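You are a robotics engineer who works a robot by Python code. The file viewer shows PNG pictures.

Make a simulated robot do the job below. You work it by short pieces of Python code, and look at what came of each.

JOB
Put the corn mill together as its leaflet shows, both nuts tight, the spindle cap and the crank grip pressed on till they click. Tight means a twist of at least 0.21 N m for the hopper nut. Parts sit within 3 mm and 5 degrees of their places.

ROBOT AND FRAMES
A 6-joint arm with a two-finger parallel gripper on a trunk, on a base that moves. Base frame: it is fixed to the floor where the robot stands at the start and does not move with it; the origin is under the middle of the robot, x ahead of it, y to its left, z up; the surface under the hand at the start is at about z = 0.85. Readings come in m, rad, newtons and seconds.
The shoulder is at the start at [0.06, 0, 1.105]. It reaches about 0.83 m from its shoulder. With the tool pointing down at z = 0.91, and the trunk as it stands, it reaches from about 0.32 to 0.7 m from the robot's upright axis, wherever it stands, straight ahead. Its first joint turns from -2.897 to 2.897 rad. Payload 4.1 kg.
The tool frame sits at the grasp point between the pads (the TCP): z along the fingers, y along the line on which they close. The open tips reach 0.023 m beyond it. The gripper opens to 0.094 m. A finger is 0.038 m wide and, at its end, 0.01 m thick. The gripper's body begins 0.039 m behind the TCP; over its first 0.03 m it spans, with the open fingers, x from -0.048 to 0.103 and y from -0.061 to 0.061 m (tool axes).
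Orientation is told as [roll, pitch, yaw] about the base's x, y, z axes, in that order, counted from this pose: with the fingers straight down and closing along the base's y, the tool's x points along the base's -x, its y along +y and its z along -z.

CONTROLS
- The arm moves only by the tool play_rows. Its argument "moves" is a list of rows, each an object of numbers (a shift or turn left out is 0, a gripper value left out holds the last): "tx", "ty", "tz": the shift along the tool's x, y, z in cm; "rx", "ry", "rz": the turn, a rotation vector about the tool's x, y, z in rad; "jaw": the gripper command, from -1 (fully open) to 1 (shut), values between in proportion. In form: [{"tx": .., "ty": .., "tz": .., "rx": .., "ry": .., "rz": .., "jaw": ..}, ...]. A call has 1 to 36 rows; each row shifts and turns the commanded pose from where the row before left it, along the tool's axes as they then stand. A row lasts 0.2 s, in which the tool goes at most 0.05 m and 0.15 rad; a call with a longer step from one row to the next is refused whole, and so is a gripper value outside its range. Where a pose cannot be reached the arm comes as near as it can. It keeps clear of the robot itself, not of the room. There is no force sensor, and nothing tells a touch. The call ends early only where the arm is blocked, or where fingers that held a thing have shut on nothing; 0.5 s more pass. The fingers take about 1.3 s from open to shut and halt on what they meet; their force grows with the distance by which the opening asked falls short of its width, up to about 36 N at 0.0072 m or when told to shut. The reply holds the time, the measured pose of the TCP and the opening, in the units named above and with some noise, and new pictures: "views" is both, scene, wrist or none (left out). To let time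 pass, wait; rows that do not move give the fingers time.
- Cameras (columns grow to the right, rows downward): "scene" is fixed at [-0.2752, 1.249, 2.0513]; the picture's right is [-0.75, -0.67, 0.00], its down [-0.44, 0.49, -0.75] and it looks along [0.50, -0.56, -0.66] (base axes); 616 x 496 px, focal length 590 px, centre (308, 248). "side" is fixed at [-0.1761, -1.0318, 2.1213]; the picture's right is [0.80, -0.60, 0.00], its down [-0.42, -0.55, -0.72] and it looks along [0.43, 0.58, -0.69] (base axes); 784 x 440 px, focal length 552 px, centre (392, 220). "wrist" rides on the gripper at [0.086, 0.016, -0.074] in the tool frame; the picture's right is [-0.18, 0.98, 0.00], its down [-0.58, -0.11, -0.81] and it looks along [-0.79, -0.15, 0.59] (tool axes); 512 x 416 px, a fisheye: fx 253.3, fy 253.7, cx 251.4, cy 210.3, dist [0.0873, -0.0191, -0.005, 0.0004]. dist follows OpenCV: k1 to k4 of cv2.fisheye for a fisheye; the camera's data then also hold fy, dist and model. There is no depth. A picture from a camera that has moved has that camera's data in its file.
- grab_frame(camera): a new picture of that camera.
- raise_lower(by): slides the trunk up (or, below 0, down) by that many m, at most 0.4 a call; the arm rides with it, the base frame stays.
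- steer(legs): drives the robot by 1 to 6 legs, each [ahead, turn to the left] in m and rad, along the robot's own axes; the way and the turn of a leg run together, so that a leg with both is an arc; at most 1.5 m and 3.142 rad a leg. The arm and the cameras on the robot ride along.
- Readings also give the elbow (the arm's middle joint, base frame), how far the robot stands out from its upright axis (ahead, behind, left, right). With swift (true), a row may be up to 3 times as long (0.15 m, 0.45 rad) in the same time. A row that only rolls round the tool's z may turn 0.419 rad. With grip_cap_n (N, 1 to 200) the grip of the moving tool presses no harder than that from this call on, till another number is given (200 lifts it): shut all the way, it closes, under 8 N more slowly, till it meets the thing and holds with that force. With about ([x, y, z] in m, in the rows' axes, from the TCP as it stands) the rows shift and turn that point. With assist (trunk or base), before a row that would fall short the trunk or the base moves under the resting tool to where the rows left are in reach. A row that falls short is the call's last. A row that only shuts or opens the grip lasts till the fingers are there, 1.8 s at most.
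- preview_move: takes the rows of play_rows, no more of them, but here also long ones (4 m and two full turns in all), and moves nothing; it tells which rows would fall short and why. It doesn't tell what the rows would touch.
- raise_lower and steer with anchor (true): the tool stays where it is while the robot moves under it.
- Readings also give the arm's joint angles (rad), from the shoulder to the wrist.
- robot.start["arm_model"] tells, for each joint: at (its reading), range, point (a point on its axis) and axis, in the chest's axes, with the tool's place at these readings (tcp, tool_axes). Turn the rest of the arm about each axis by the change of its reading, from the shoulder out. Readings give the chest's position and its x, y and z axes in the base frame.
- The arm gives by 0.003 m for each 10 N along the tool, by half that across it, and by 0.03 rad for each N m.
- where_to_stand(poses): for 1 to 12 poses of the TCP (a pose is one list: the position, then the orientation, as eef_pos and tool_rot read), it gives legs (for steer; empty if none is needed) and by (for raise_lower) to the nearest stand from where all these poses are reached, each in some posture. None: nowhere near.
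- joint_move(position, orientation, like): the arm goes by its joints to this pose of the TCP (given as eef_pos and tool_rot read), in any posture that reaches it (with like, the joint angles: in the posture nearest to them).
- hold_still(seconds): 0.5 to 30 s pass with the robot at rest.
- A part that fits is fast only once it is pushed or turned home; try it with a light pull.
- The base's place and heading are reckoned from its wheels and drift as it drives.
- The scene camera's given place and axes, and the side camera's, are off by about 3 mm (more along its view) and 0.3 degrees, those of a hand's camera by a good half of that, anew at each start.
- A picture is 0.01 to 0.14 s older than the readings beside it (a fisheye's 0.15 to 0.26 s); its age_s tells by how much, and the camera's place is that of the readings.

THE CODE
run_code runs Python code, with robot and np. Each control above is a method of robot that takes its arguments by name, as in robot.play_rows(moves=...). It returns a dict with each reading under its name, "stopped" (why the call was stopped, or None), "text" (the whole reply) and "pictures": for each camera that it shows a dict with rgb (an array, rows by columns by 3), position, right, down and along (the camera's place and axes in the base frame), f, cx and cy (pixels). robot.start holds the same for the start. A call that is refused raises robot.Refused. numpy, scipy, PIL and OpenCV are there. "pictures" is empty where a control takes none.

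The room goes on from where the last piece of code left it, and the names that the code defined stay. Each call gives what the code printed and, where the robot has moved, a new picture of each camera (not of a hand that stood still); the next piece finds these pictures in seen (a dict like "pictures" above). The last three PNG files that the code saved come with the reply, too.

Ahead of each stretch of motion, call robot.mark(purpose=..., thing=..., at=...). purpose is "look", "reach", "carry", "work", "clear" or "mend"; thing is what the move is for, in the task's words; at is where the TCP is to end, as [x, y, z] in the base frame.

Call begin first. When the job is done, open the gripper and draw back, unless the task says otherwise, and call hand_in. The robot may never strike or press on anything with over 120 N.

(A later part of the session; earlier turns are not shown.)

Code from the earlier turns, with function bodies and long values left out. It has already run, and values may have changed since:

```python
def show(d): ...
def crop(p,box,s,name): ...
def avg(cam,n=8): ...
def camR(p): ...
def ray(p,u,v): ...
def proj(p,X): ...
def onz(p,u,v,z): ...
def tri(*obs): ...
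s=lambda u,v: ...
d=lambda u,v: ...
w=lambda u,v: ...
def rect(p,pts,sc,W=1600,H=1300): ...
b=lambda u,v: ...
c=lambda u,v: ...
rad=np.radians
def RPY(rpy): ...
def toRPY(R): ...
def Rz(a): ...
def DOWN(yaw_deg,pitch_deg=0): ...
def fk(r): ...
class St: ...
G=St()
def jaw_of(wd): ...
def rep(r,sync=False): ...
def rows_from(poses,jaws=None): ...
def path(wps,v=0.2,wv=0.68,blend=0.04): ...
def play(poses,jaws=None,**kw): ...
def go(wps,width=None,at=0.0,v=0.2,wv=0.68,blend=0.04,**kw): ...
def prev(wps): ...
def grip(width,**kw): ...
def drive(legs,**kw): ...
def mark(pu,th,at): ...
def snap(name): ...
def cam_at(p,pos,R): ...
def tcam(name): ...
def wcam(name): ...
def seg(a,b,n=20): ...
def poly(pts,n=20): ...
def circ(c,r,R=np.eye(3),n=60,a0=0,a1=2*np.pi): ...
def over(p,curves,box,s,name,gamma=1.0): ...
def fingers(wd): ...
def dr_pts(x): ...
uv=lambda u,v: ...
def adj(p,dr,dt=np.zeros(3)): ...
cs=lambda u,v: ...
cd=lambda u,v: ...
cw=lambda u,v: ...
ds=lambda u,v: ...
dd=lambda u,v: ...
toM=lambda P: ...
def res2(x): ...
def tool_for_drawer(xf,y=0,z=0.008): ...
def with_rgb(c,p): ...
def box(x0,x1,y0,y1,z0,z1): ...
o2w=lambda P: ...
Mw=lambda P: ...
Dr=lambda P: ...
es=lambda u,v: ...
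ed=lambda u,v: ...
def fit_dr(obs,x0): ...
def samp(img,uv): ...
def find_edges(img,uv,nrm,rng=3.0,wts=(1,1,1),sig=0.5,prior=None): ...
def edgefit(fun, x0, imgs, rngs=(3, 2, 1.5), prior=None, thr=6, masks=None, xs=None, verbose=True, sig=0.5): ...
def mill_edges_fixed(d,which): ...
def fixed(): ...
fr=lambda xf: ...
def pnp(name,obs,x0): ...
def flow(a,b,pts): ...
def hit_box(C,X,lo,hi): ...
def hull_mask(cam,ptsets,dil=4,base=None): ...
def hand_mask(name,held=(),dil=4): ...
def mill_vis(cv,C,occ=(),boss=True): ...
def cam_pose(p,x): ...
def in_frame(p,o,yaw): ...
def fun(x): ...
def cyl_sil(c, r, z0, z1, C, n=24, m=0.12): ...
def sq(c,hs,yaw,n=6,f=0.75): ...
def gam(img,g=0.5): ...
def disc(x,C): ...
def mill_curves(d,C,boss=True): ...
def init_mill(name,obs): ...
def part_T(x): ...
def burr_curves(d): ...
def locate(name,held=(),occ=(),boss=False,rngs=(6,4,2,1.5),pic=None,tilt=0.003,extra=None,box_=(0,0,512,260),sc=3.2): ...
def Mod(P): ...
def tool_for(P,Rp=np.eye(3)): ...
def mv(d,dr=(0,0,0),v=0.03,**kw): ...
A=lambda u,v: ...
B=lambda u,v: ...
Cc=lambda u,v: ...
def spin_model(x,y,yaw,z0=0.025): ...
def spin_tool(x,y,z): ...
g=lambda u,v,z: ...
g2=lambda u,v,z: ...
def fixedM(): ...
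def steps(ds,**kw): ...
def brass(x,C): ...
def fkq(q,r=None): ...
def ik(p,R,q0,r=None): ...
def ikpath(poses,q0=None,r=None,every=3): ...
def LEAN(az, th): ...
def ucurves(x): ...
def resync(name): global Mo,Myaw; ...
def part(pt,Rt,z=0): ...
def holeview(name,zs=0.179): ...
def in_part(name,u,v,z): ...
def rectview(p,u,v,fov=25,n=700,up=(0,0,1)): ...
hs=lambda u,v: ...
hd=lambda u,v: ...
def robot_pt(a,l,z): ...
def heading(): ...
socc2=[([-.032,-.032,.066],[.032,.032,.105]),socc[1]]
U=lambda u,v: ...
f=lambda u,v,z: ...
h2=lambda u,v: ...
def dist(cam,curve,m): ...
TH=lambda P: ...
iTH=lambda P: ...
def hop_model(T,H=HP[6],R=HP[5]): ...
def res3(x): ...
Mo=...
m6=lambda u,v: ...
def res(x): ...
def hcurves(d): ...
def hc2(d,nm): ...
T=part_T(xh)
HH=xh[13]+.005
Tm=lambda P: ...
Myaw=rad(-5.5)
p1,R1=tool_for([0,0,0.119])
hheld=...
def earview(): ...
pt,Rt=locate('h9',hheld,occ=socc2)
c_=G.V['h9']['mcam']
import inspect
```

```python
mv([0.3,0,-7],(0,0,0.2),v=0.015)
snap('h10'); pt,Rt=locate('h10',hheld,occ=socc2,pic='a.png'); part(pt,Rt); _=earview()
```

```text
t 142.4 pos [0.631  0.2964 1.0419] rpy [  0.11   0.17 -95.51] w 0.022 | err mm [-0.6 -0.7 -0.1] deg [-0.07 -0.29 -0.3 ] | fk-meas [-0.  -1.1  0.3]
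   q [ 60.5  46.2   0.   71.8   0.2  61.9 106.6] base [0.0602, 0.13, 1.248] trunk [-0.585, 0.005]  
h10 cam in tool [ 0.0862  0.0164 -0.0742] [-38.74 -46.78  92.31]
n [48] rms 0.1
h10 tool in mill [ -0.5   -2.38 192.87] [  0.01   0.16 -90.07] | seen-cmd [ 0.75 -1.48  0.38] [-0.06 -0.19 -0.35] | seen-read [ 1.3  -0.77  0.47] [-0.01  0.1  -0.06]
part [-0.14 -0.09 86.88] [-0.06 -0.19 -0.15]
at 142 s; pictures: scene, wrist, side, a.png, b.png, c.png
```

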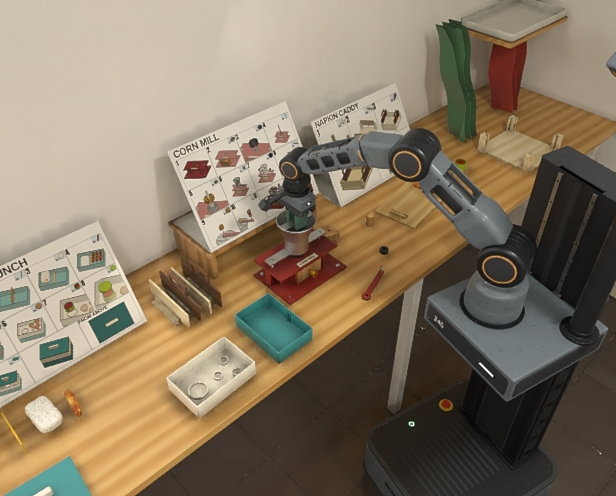

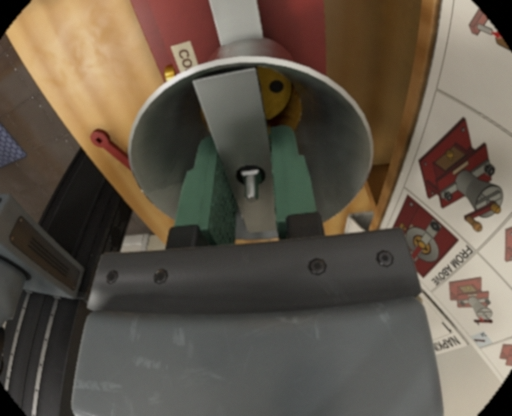

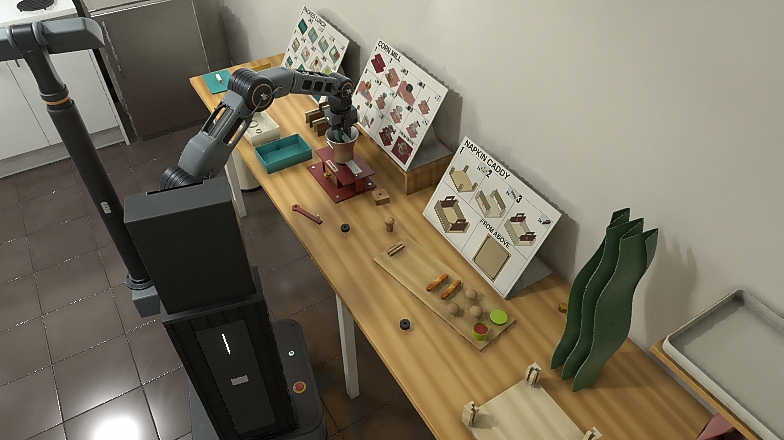

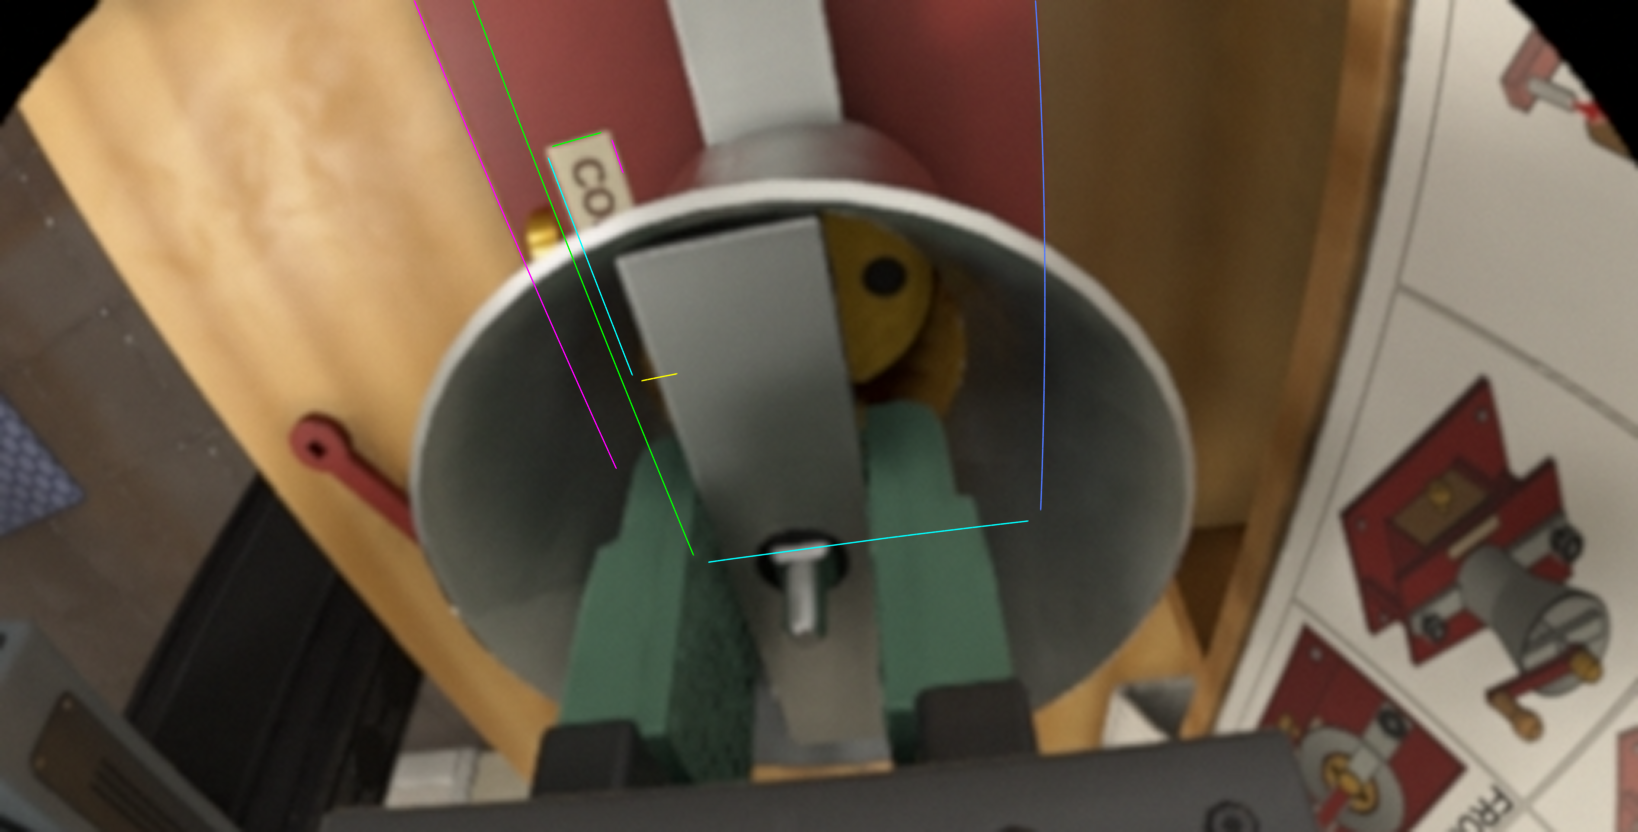

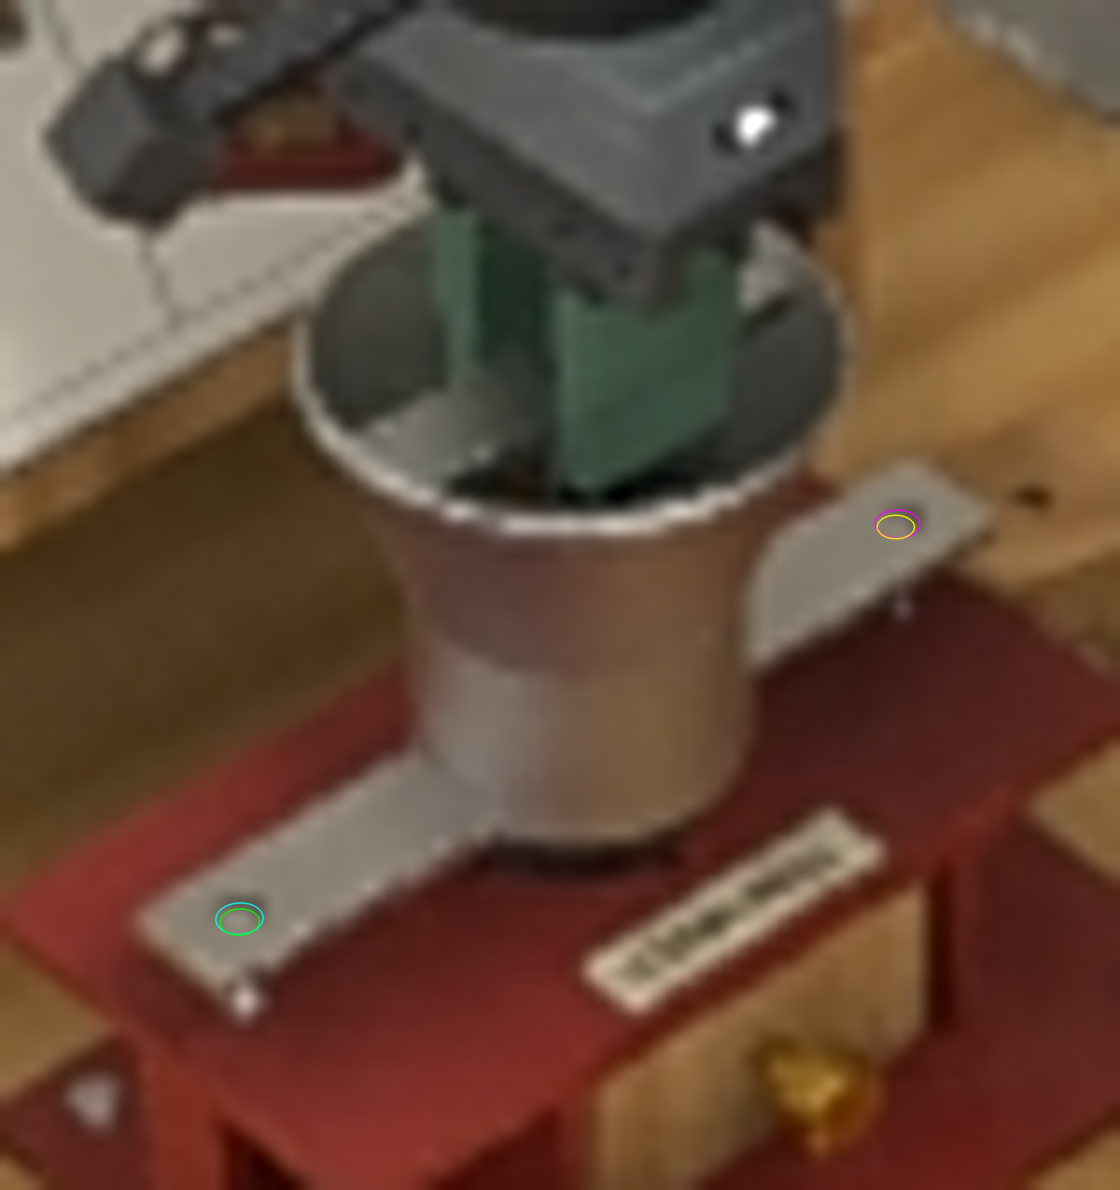

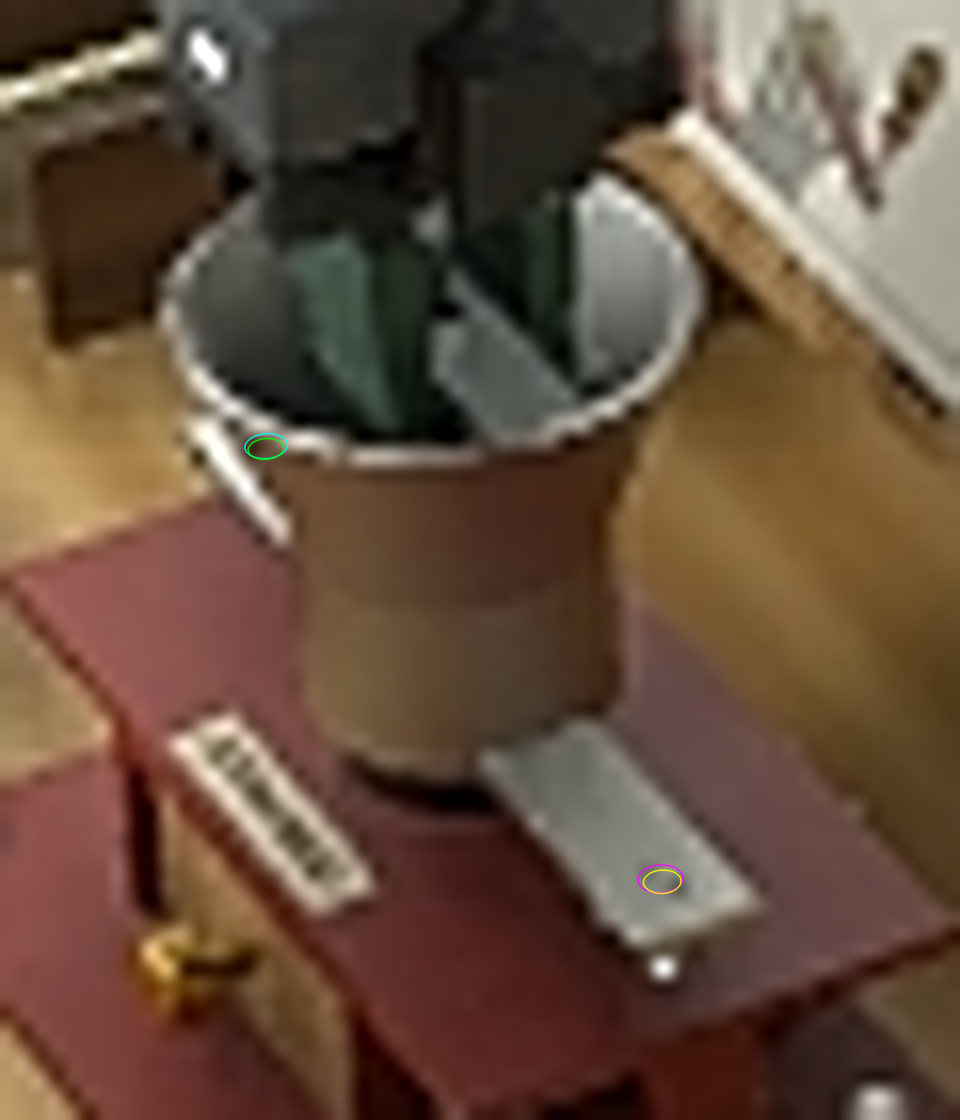

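```python
mv([0,0,-20],v=0.022)
snap('h11'); pt,Rt=locate('h11',hheld,occ=socc2,pic='a.png'); part(pt,Rt); _=earview()
```

```text
t 143.9 pos [0.6328 0.2972 1.0231] rpy [  0.     0.17 -95.51] w 0.022 | err mm [1.2 0.1 1.1] deg [-0.06 -0.17 -0.29] | fk-meas [-1.1 -1.8  0.7]
   q [ 60.5  48.    0.   71.9   0.2  60.1 106.6] base [0.0602, 0.13, 1.248] trunk [-0.585, 0.005]  
h11 cam in tool [ 0.0868  0.0137 -0.0751] [-38.89 -46.75  92.36]
n [43] rms 0.1
h11 tool in mill [  0.24  -2.58 174.35] [  0.02   0.17 -90.18] | seen-cmd [ 1.49 -1.68  1.85] [-0.05 -0.2  -0.46] | seen-read [ 0.32 -1.94  0.75] [-0.   -0.02 -0.17]
part [ 0.61 -0.27 68.35] [-0.05 -0.2  -0.26]
at 144 s; pictures: scene, wrist, side, a.png, b.png, c.png
```

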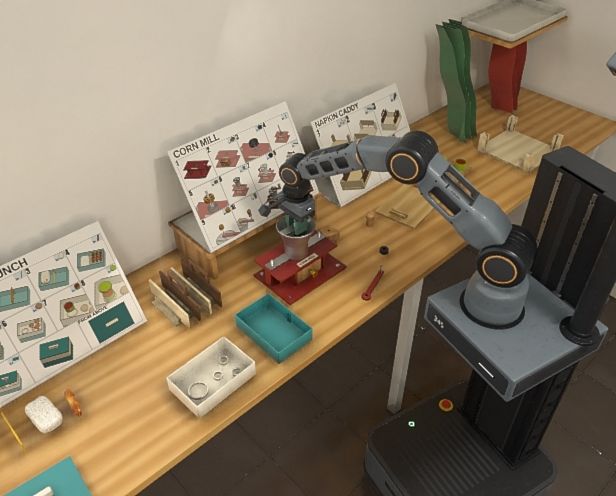

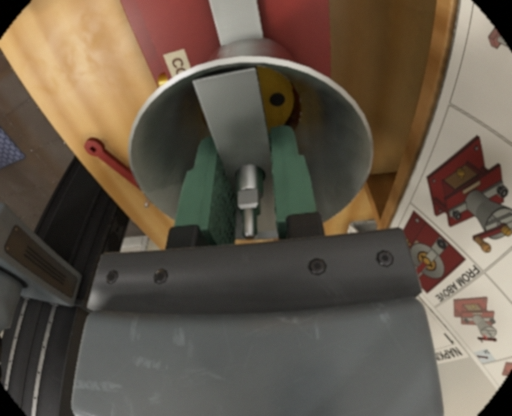

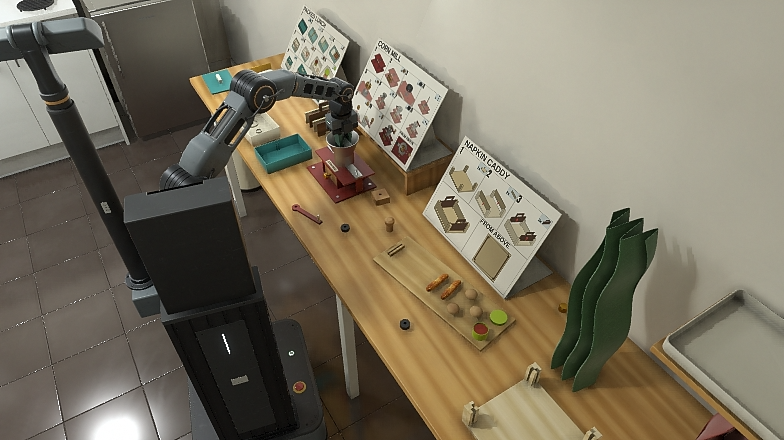

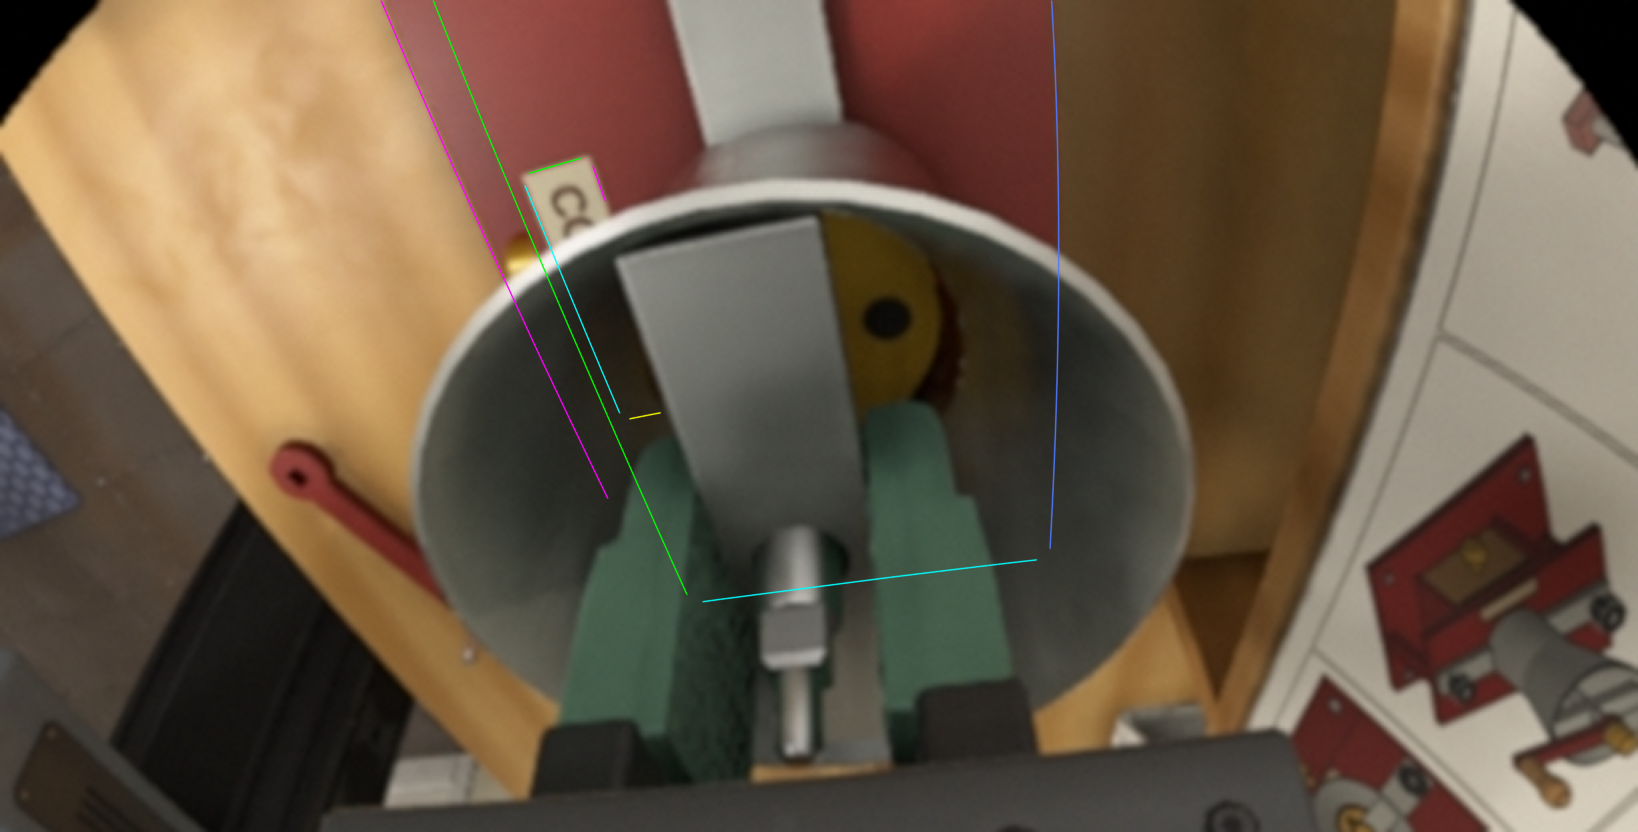

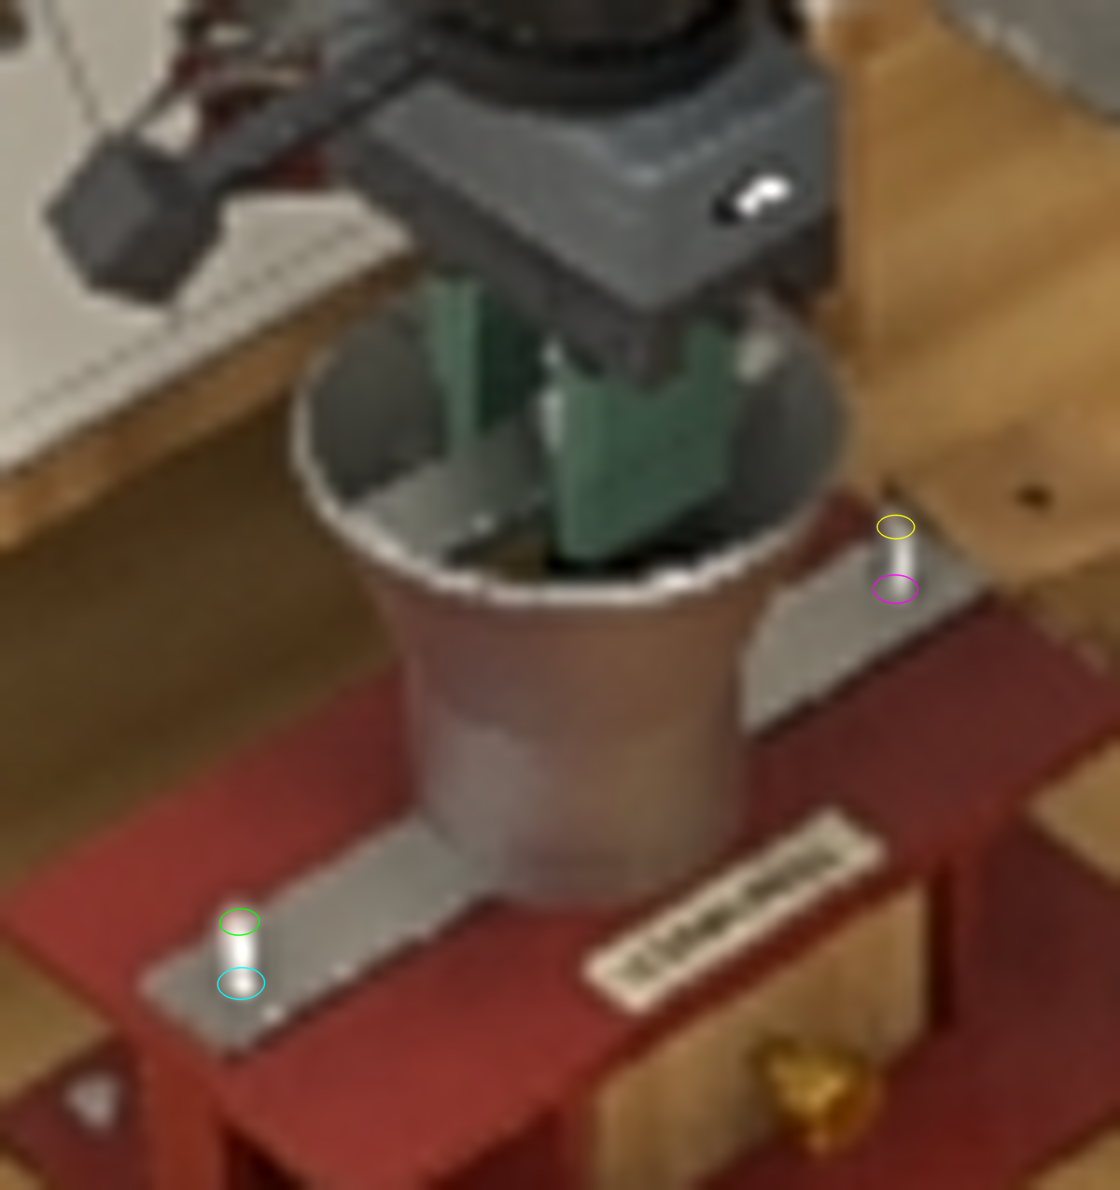

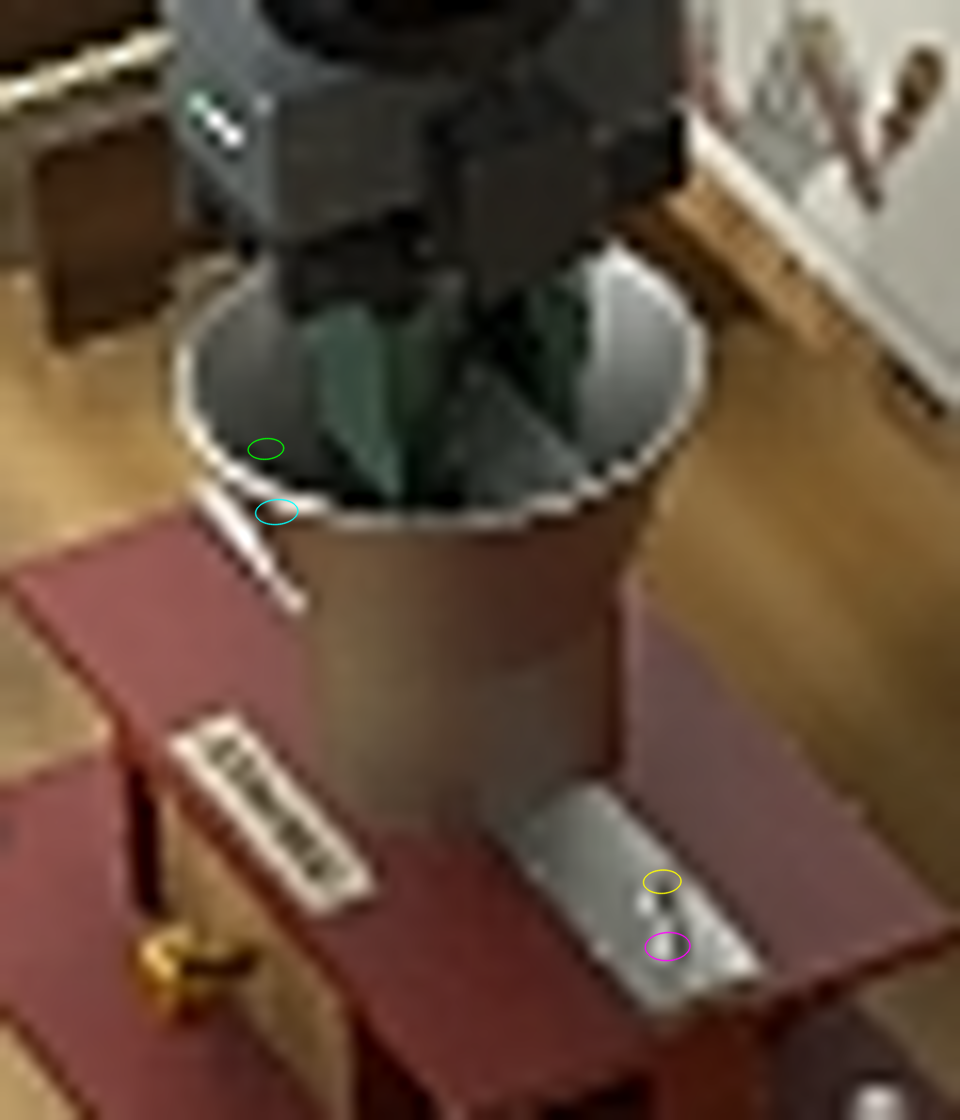

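```python
S_,D_=fixedM()
def avg_frames(cam,n=6): return np.mean([robot.grab_frame(camera=cam)['pictures'][cam]['rgb'].astype(float) for _ in range(n)],0).astype(np.uint8)
S_['rgb']=avg_frames('scene'); D_['rgb']=avg_frames('side')
pt,Rt=G.V['h11']['mill']
TT=lambda X: pt+X@Rt.T
cv=[TT(box(-.022,.022,-.061,.061,-.052,-.039)),TT(box(-.048,.022,-.061,.061,-.069,-.068)),TT(circ([.086,.016,-.074],.004)),TT(seg([0,0,0.023],[0,0,-.177])),circ([0,0,.168],.056),circ([0,0,.0683],.035),circ([0,0,.115],.035)]
over(S_,cv,(250,150,335,275),11,'b.png',gamma=0.6); over(D_,cv,(310,75,380,180),13,'c.png',gamma=0.6)
over(D_,[],(310,75,380,180),13,'a.png',gamma=0.5)
```

```text
at 144 s; pictures: b.png, c.png, a.png
```

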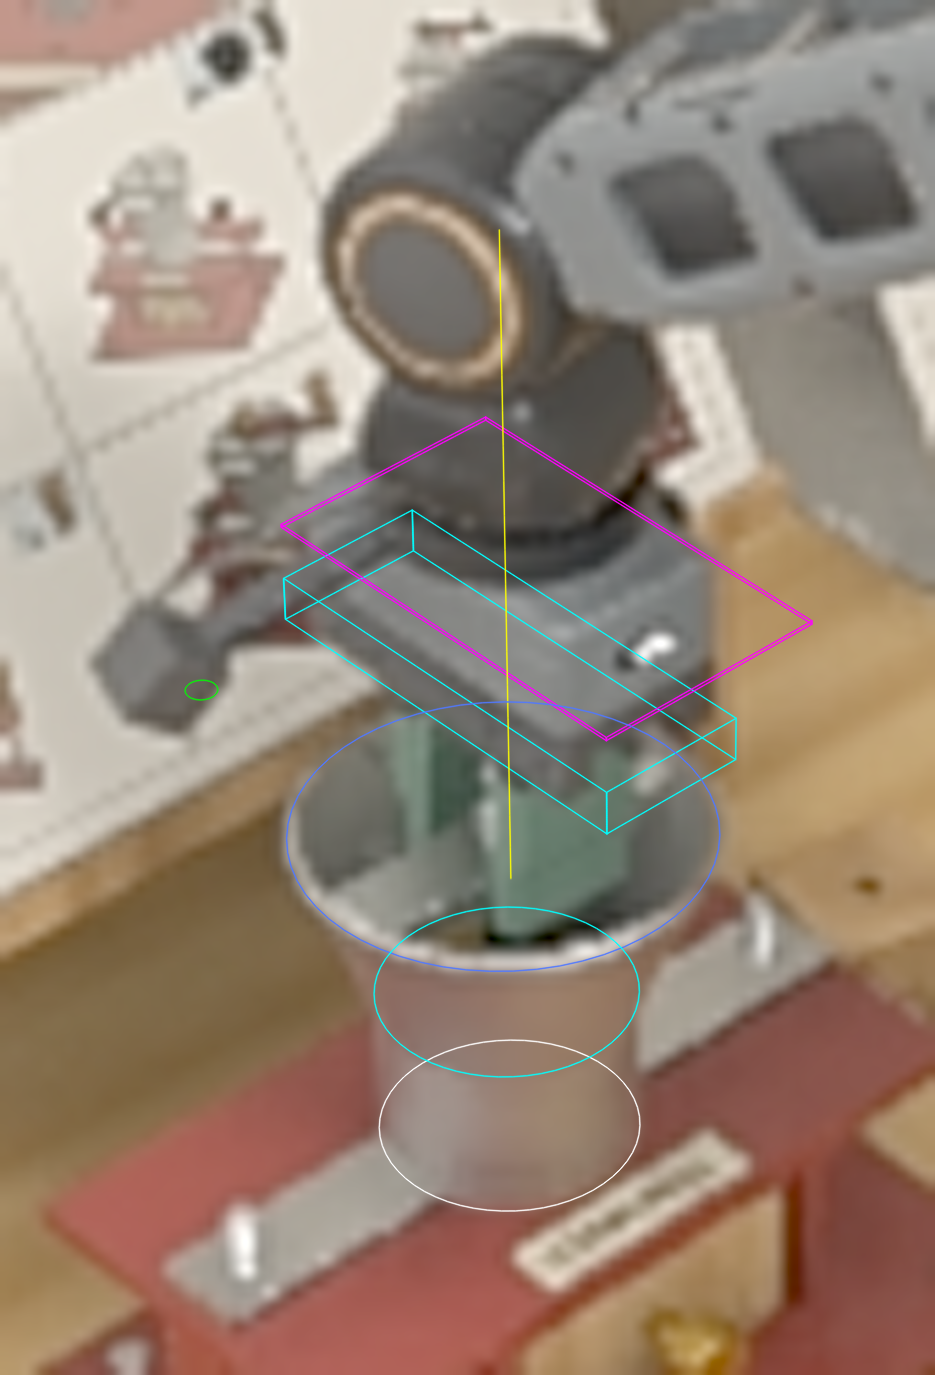

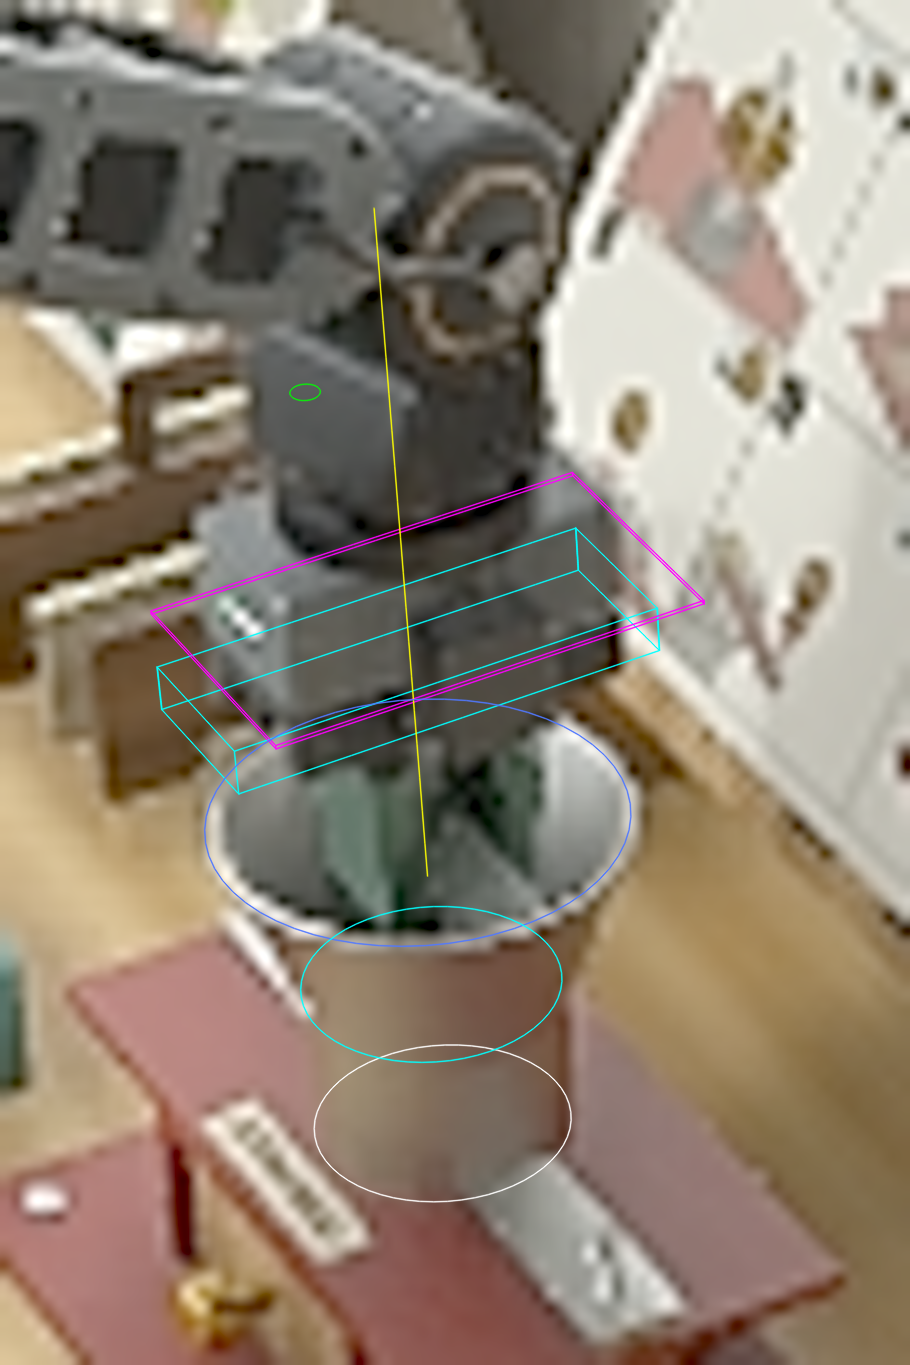

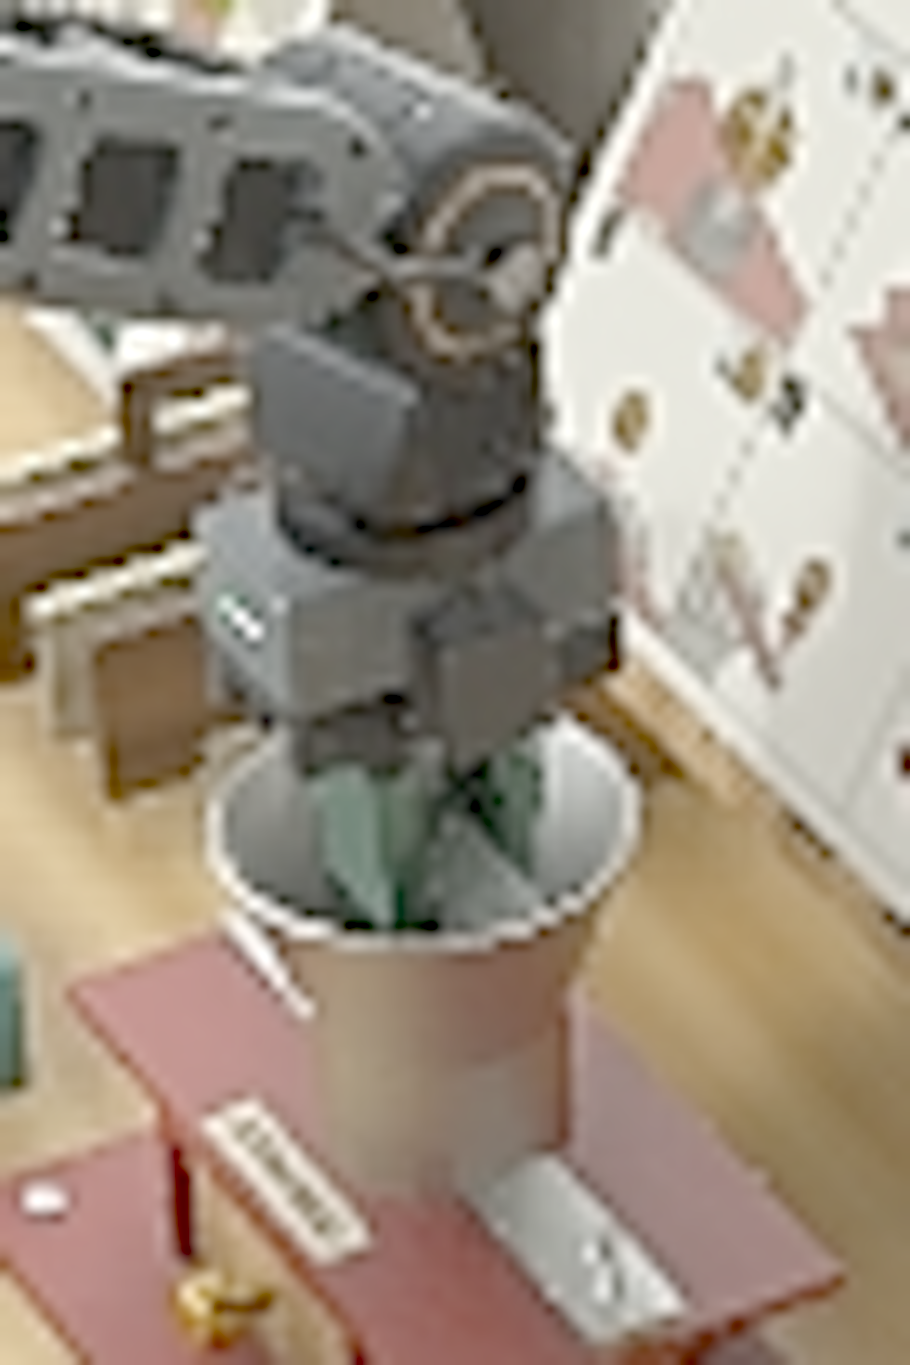

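```python
over(S_,[],(150,85,420,310),4.5,'b.png',gamma=0.8); over(D_,[],(280,25,480,340),4.5,'c.png',gamma=0.8)
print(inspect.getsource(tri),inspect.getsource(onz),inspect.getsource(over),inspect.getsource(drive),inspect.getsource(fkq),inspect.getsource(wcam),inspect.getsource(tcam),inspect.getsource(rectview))
print(G.r['stands out'],G.r['chest position'],G.r['chest axes'])
```

```text
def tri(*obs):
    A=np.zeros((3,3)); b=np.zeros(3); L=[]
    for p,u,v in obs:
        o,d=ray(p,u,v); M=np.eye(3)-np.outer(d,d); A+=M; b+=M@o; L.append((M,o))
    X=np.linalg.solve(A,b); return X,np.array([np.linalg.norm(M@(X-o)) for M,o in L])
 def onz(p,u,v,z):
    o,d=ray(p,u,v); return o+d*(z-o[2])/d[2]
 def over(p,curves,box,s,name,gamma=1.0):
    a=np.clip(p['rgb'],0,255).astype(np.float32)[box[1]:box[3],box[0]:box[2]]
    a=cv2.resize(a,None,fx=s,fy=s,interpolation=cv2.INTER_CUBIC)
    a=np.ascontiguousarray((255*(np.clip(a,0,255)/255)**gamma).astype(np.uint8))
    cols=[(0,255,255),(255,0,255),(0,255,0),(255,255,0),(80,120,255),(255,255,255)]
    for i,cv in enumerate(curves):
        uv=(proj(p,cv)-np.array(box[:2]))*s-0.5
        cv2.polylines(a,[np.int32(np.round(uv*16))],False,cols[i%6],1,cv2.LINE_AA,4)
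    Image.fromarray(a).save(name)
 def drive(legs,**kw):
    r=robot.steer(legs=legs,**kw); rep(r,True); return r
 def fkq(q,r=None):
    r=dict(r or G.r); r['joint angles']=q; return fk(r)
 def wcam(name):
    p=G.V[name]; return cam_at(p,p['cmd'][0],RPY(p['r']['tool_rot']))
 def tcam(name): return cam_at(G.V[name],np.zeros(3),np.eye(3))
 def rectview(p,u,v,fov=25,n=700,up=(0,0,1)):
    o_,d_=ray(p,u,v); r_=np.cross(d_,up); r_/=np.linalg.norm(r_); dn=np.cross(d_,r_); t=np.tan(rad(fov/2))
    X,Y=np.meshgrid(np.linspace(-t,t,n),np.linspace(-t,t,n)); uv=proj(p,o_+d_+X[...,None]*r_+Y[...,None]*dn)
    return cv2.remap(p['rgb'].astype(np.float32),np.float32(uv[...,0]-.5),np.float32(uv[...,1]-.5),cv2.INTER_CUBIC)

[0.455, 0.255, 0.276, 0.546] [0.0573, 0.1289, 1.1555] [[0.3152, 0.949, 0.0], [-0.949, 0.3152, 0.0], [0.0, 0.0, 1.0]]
at 144 s; pictures: b.png, c.png
```

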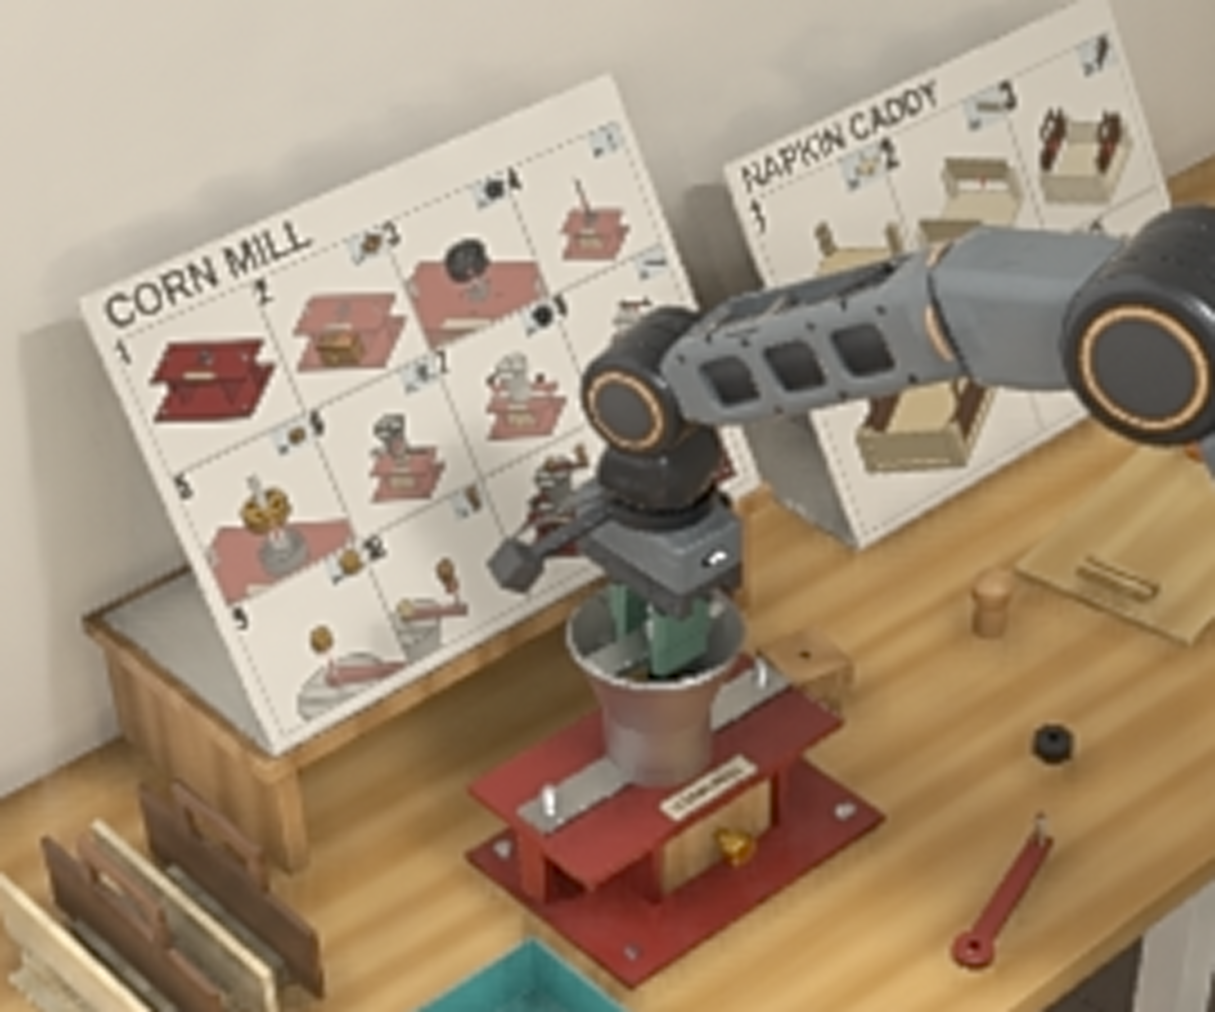

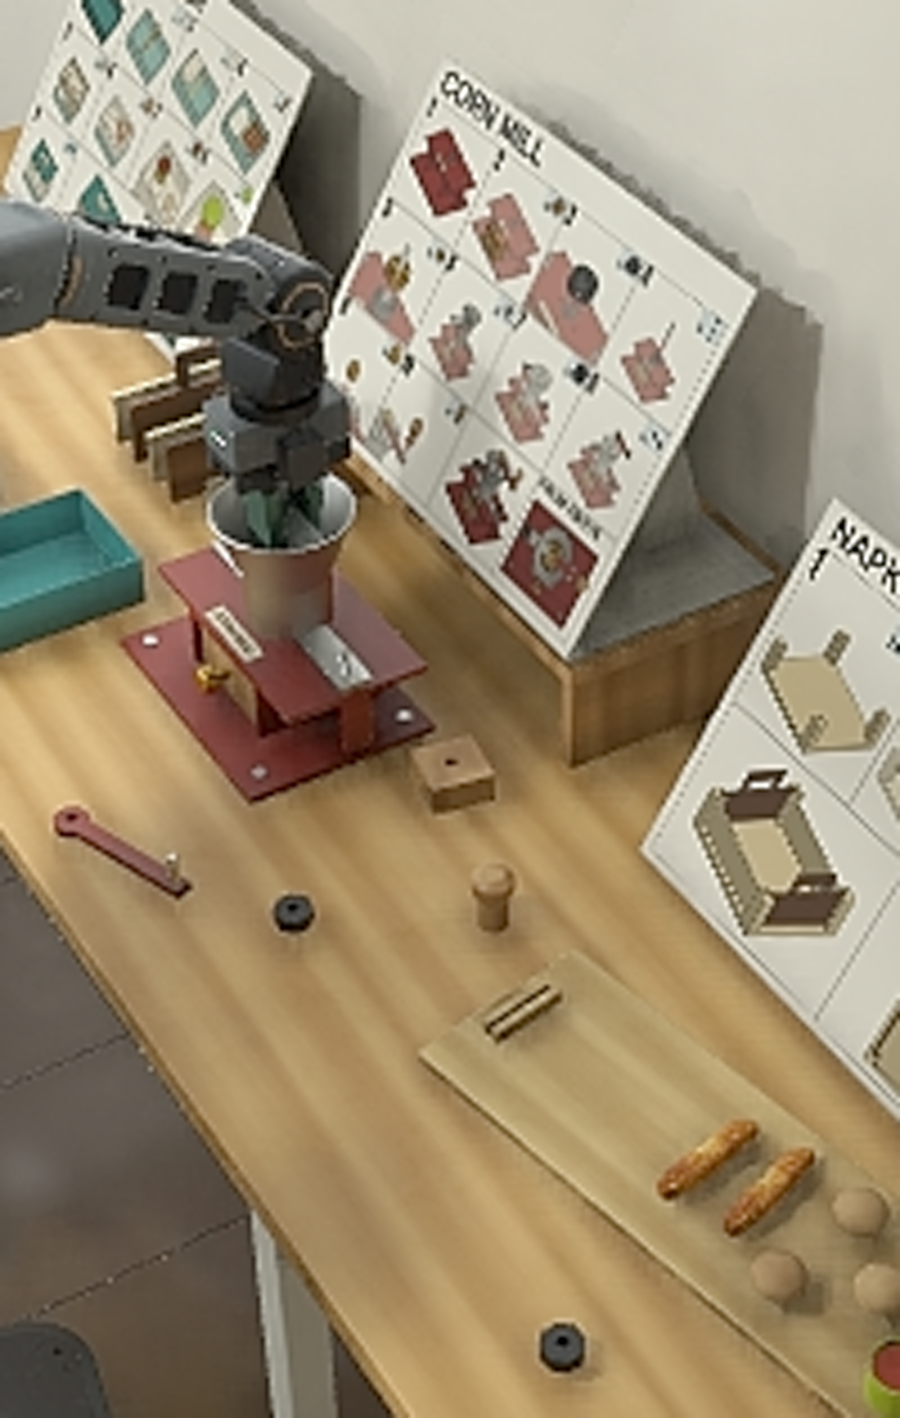

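```python
sS=lambda u,v:(S_,150+u/4.5,85+v/4.5); sD=lambda u,v:(D_,280+u/4.5,25+v/4.5)
TL=tri(sS(80,300),sD(447,60)); TR=tri(sS(608,72),sD(755,290)); print(TL,TR)
for z in (.10,.105,.11,.115,.12): print(z,onz(*sS(275,755),z),onz(*sD(565,655),z))
nA=tri(sS(1053,738),sD(294,908)); print('nutA',nA,Mod(nA[0]))
nB=onz(*sD(563,1341),nA[0][2]); print('nutB',nB,Mod(nB))
print('grip',tri(sS(992,580),sD(494,876)))
print('table edge',Mod(onz(*sD(130,1030),0)),Mod(onz(*sD(380,1380),0)))
print('boards',onz(*sS(320,995),0),onz(*sS(315,930),.06),onz(*sS(530,940),.05))
def gbox(x0,x1,y0,y1,z0,z1,h=.004):
    g=np.stack(np.meshgrid(*[np.linspace(a,b,max(2,int(abs(b-a)/h)+1)) for a,b in ((x0,x1),(y0,y1),(z0,z1))],indexing='ij'),-1); m=np.ones(g.shape[:3],bool); m[1:-1,1:-1,1:-1]=False; return g[m]
def hand_pts(w):
    P={'f':np.vstack([gbox(-.019,.019,s*w/2,s*(w/2+.0135),-.039,.023) for s in (1,-1)]),'body':gbox(-.022,.022,-.052,.052,-.088,-.039),'blk':gbox(-.048,-.02,-.016,.016,-.088,-.043),
       'cam':np.vstack([gbox(.073,.113,-.002,.036,-.1,-.062),gbox(.02,.09,-.005,.025,-.11,-.074)]),'cyl':np.vstack([circ([0,0,z],.034) for z in np.linspace(-.088,-.14,12)]+[circ([0,0,z],.05) for z in np.linspace(-.14,-.21,12)])}
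    return P
def d_hopper(X):
    r=np.hypot(X[:,0],X[:,1]); z=X[:,2]; pr=np.array([[.035,.068],[.035,.113],[.057,.169],[0,.169]]); Q=np.stack([r,z],1); d=np.full(len(X),9.)
    for a,b in zip(pr[:-1],pr[1:]):
        t=np.clip((Q-a)@(b-a)/((b-a)@(b-a)),0,1); d=np.minimum(d,np.linalg.norm(Q-a-t[:,None]*(b-a),axis=1))
    ins=(z<.169)&(r<np.interp(z,pr[:3,1],pr[:3,0])); d=np.where(ins,-d,d)
    return np.minimum(d,np.hypot(np.maximum(r-.006,0),np.maximum(z-.2,0)))
def d_leaf(X):
    a=np.array([.118,.105]); b=np.array([.28,.335]); Q=np.stack([X[:,0]+0.096*X[:,1],X[:,2]],1); t=np.clip((Q-a)@(b-a)/((b-a)@(b-a)),0,1); return np.linalg.norm(Q-a-t[:,None]*(b-a),axis=1)
def clear(p,R,w=.05):
    o={}
    for k,P in hand_pts(w).items():
        X=p+P@R.T; o[k]=(int(d_hopper(X).min()*1e3),int(d_leaf(X).min()*1e3))
    return o
def nut_tool(c,az,th,u=.010,dz=.002):
    # c: bottom centre of nut; the fingers' low corner is u outward of it and dz above
    R=LEAN(az,th); f=np.array([np.cos(rad(az)),np.sin(rad(az)),0]); return np.array(c)-u*f+[0,0,dz]-R@np.array([-.019,0,.023]),R
for th in (30,35,40):
  for psi in (45,67.5,75):
    for h in (0,.022):
        print(th,psi,h,clear(*nut_tool([0,.0927,.073+h],-90-psi,th,u=.012)))
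```

```text
(array([0.2771, 0.2083, 0.3748]), array([0.0014, 0.0014])) (array([ 0.2757, -0.2128,  0.3774]), array([0.0023, 0.0023]))
0.1 [0.1389 0.2037 0.1   ] [ 0.1348 -0.1932  0.1   ]
0.105 [0.1338 0.2067 0.105 ] [ 0.1314 -0.1985  0.105 ]
0.11 [0.1288 0.2097 0.11  ] [ 0.1279 -0.2038  0.11  ]
0.115 [0.1237 0.2127 0.115 ] [ 0.1245 -0.209   0.115 ]
0.12 [0.1186 0.2157 0.12  ] [ 0.121  -0.2143  0.12  ]
nutA (array([-0.1309, -0.2477,  0.0164]), array([0.0001, 0.0001])) [0.4789 0.0638 0.8659]
nutB [-0.1701 -0.6692  0.0164] [ 0.3995 -0.352   0.8659]
grip (array([-0.0058, -0.3209,  0.0451]), array([0.0006, 0.0006]))
table edge [0.3295 0.0463 0.8495] [ 0.3004 -0.2978  0.8495]
boards [0.0331 0.2595 0.    ] [0.0291 0.2589 0.06  ] [-0.0602  0.1623  0.05  ]
30 45 0 {'f': (17, 56), 'body': (23, 46), 'blk': (74, 45), 'cam': (31, 111), 'cyl': (52, 60)}
30 45 0.022 {'f': (14, 65), 'body': (17, 58), 'blk': (66, 56), 'cam': (51, 124), 'cyl': (65, 73)}
30 67.5 0 {'f': (14, 61), 'body': (4, 54), 'blk': (60, 38), 'cam': (37, 109), 'cyl': (39, 48)}
30 67.5 0.022 {'f': (7, 71), 'body': (0, 66), 'blk': (52, 50), 'cam': (54, 122), 'cyl': (53, 60)}
30 75 0 {'f': (11, 64), 'body': (0, 59), 'blk': (55, 38), 'cam': (39, 109), 'cyl': (34, 46)}
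30 75 0.022 {'f': (4, 74), 'body': (-1, 70), 'blk': (47, 50), 'cam': (52, 121), 'cyl': (49, 59)}
35 45 0 {'f': (18, 51), 'body': (29, 41), 'blk': (79, 40), 'cam': (37, 105), 'cyl': (60, 48)}
35 45 0.022 {'f': (15, 62), 'body': (23, 53), 'blk': (71, 51), 'cam': (56, 118), 'cyl': (71, 60)}
35 67.5 0 {'f': (14, 56), 'body': (9, 48), 'blk': (64, 32), 'cam': (40, 101), 'cyl': (45, 34)}
35 67.5 0.022 {'f': (10, 67), 'body': (3, 61), 'blk': (56, 44), 'cam': (57, 113), 'cyl': (57, 46)}
35 75 0 {'f': (15, 59), 'body': (3, 52), 'blk': (59, 31), 'cam': (42, 100), 'cyl': (39, 32)}
35 75 0.022 {'f': (7, 70), 'body': (0, 65), 'blk': (51, 44), 'cam': (54, 113), 'cyl': (51, 44)}
40 45 0 {'f': (20, 47), 'body': (35, 36), 'blk': (84, 34), 'cam': (43, 98), 'cyl': (68, 36)}
40 45 0.022 {'f': (15, 58), 'body': (30, 49), 'blk': (76, 46), 'cam': (61, 111), 'cyl': (77, 48)}
40 67.5 0 {'f': (15, 51), 'body': (15, 40), 'blk': (69, 23), 'cam': (44, 90), 'cyl': (51, 16)}
40 67.5 0.022 {'f': (11, 61), 'body': (8, 52), 'blk': (61, 36), 'cam': (61, 103), 'cyl': (61, 28)}
40 75 0 {'f': (16, 54), 'body': (8, 43), 'blk': (63, 22), 'cam': (44, 89), 'cyl': (45, 12)}
40 75 0.022 {'f': (9, 64), 'body': (2, 56), 'blk': (55, 35), 'cam': (58, 102), 'cyl': (55, 25)}
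at 144 s; pictures: none, as the robot has not moved
```

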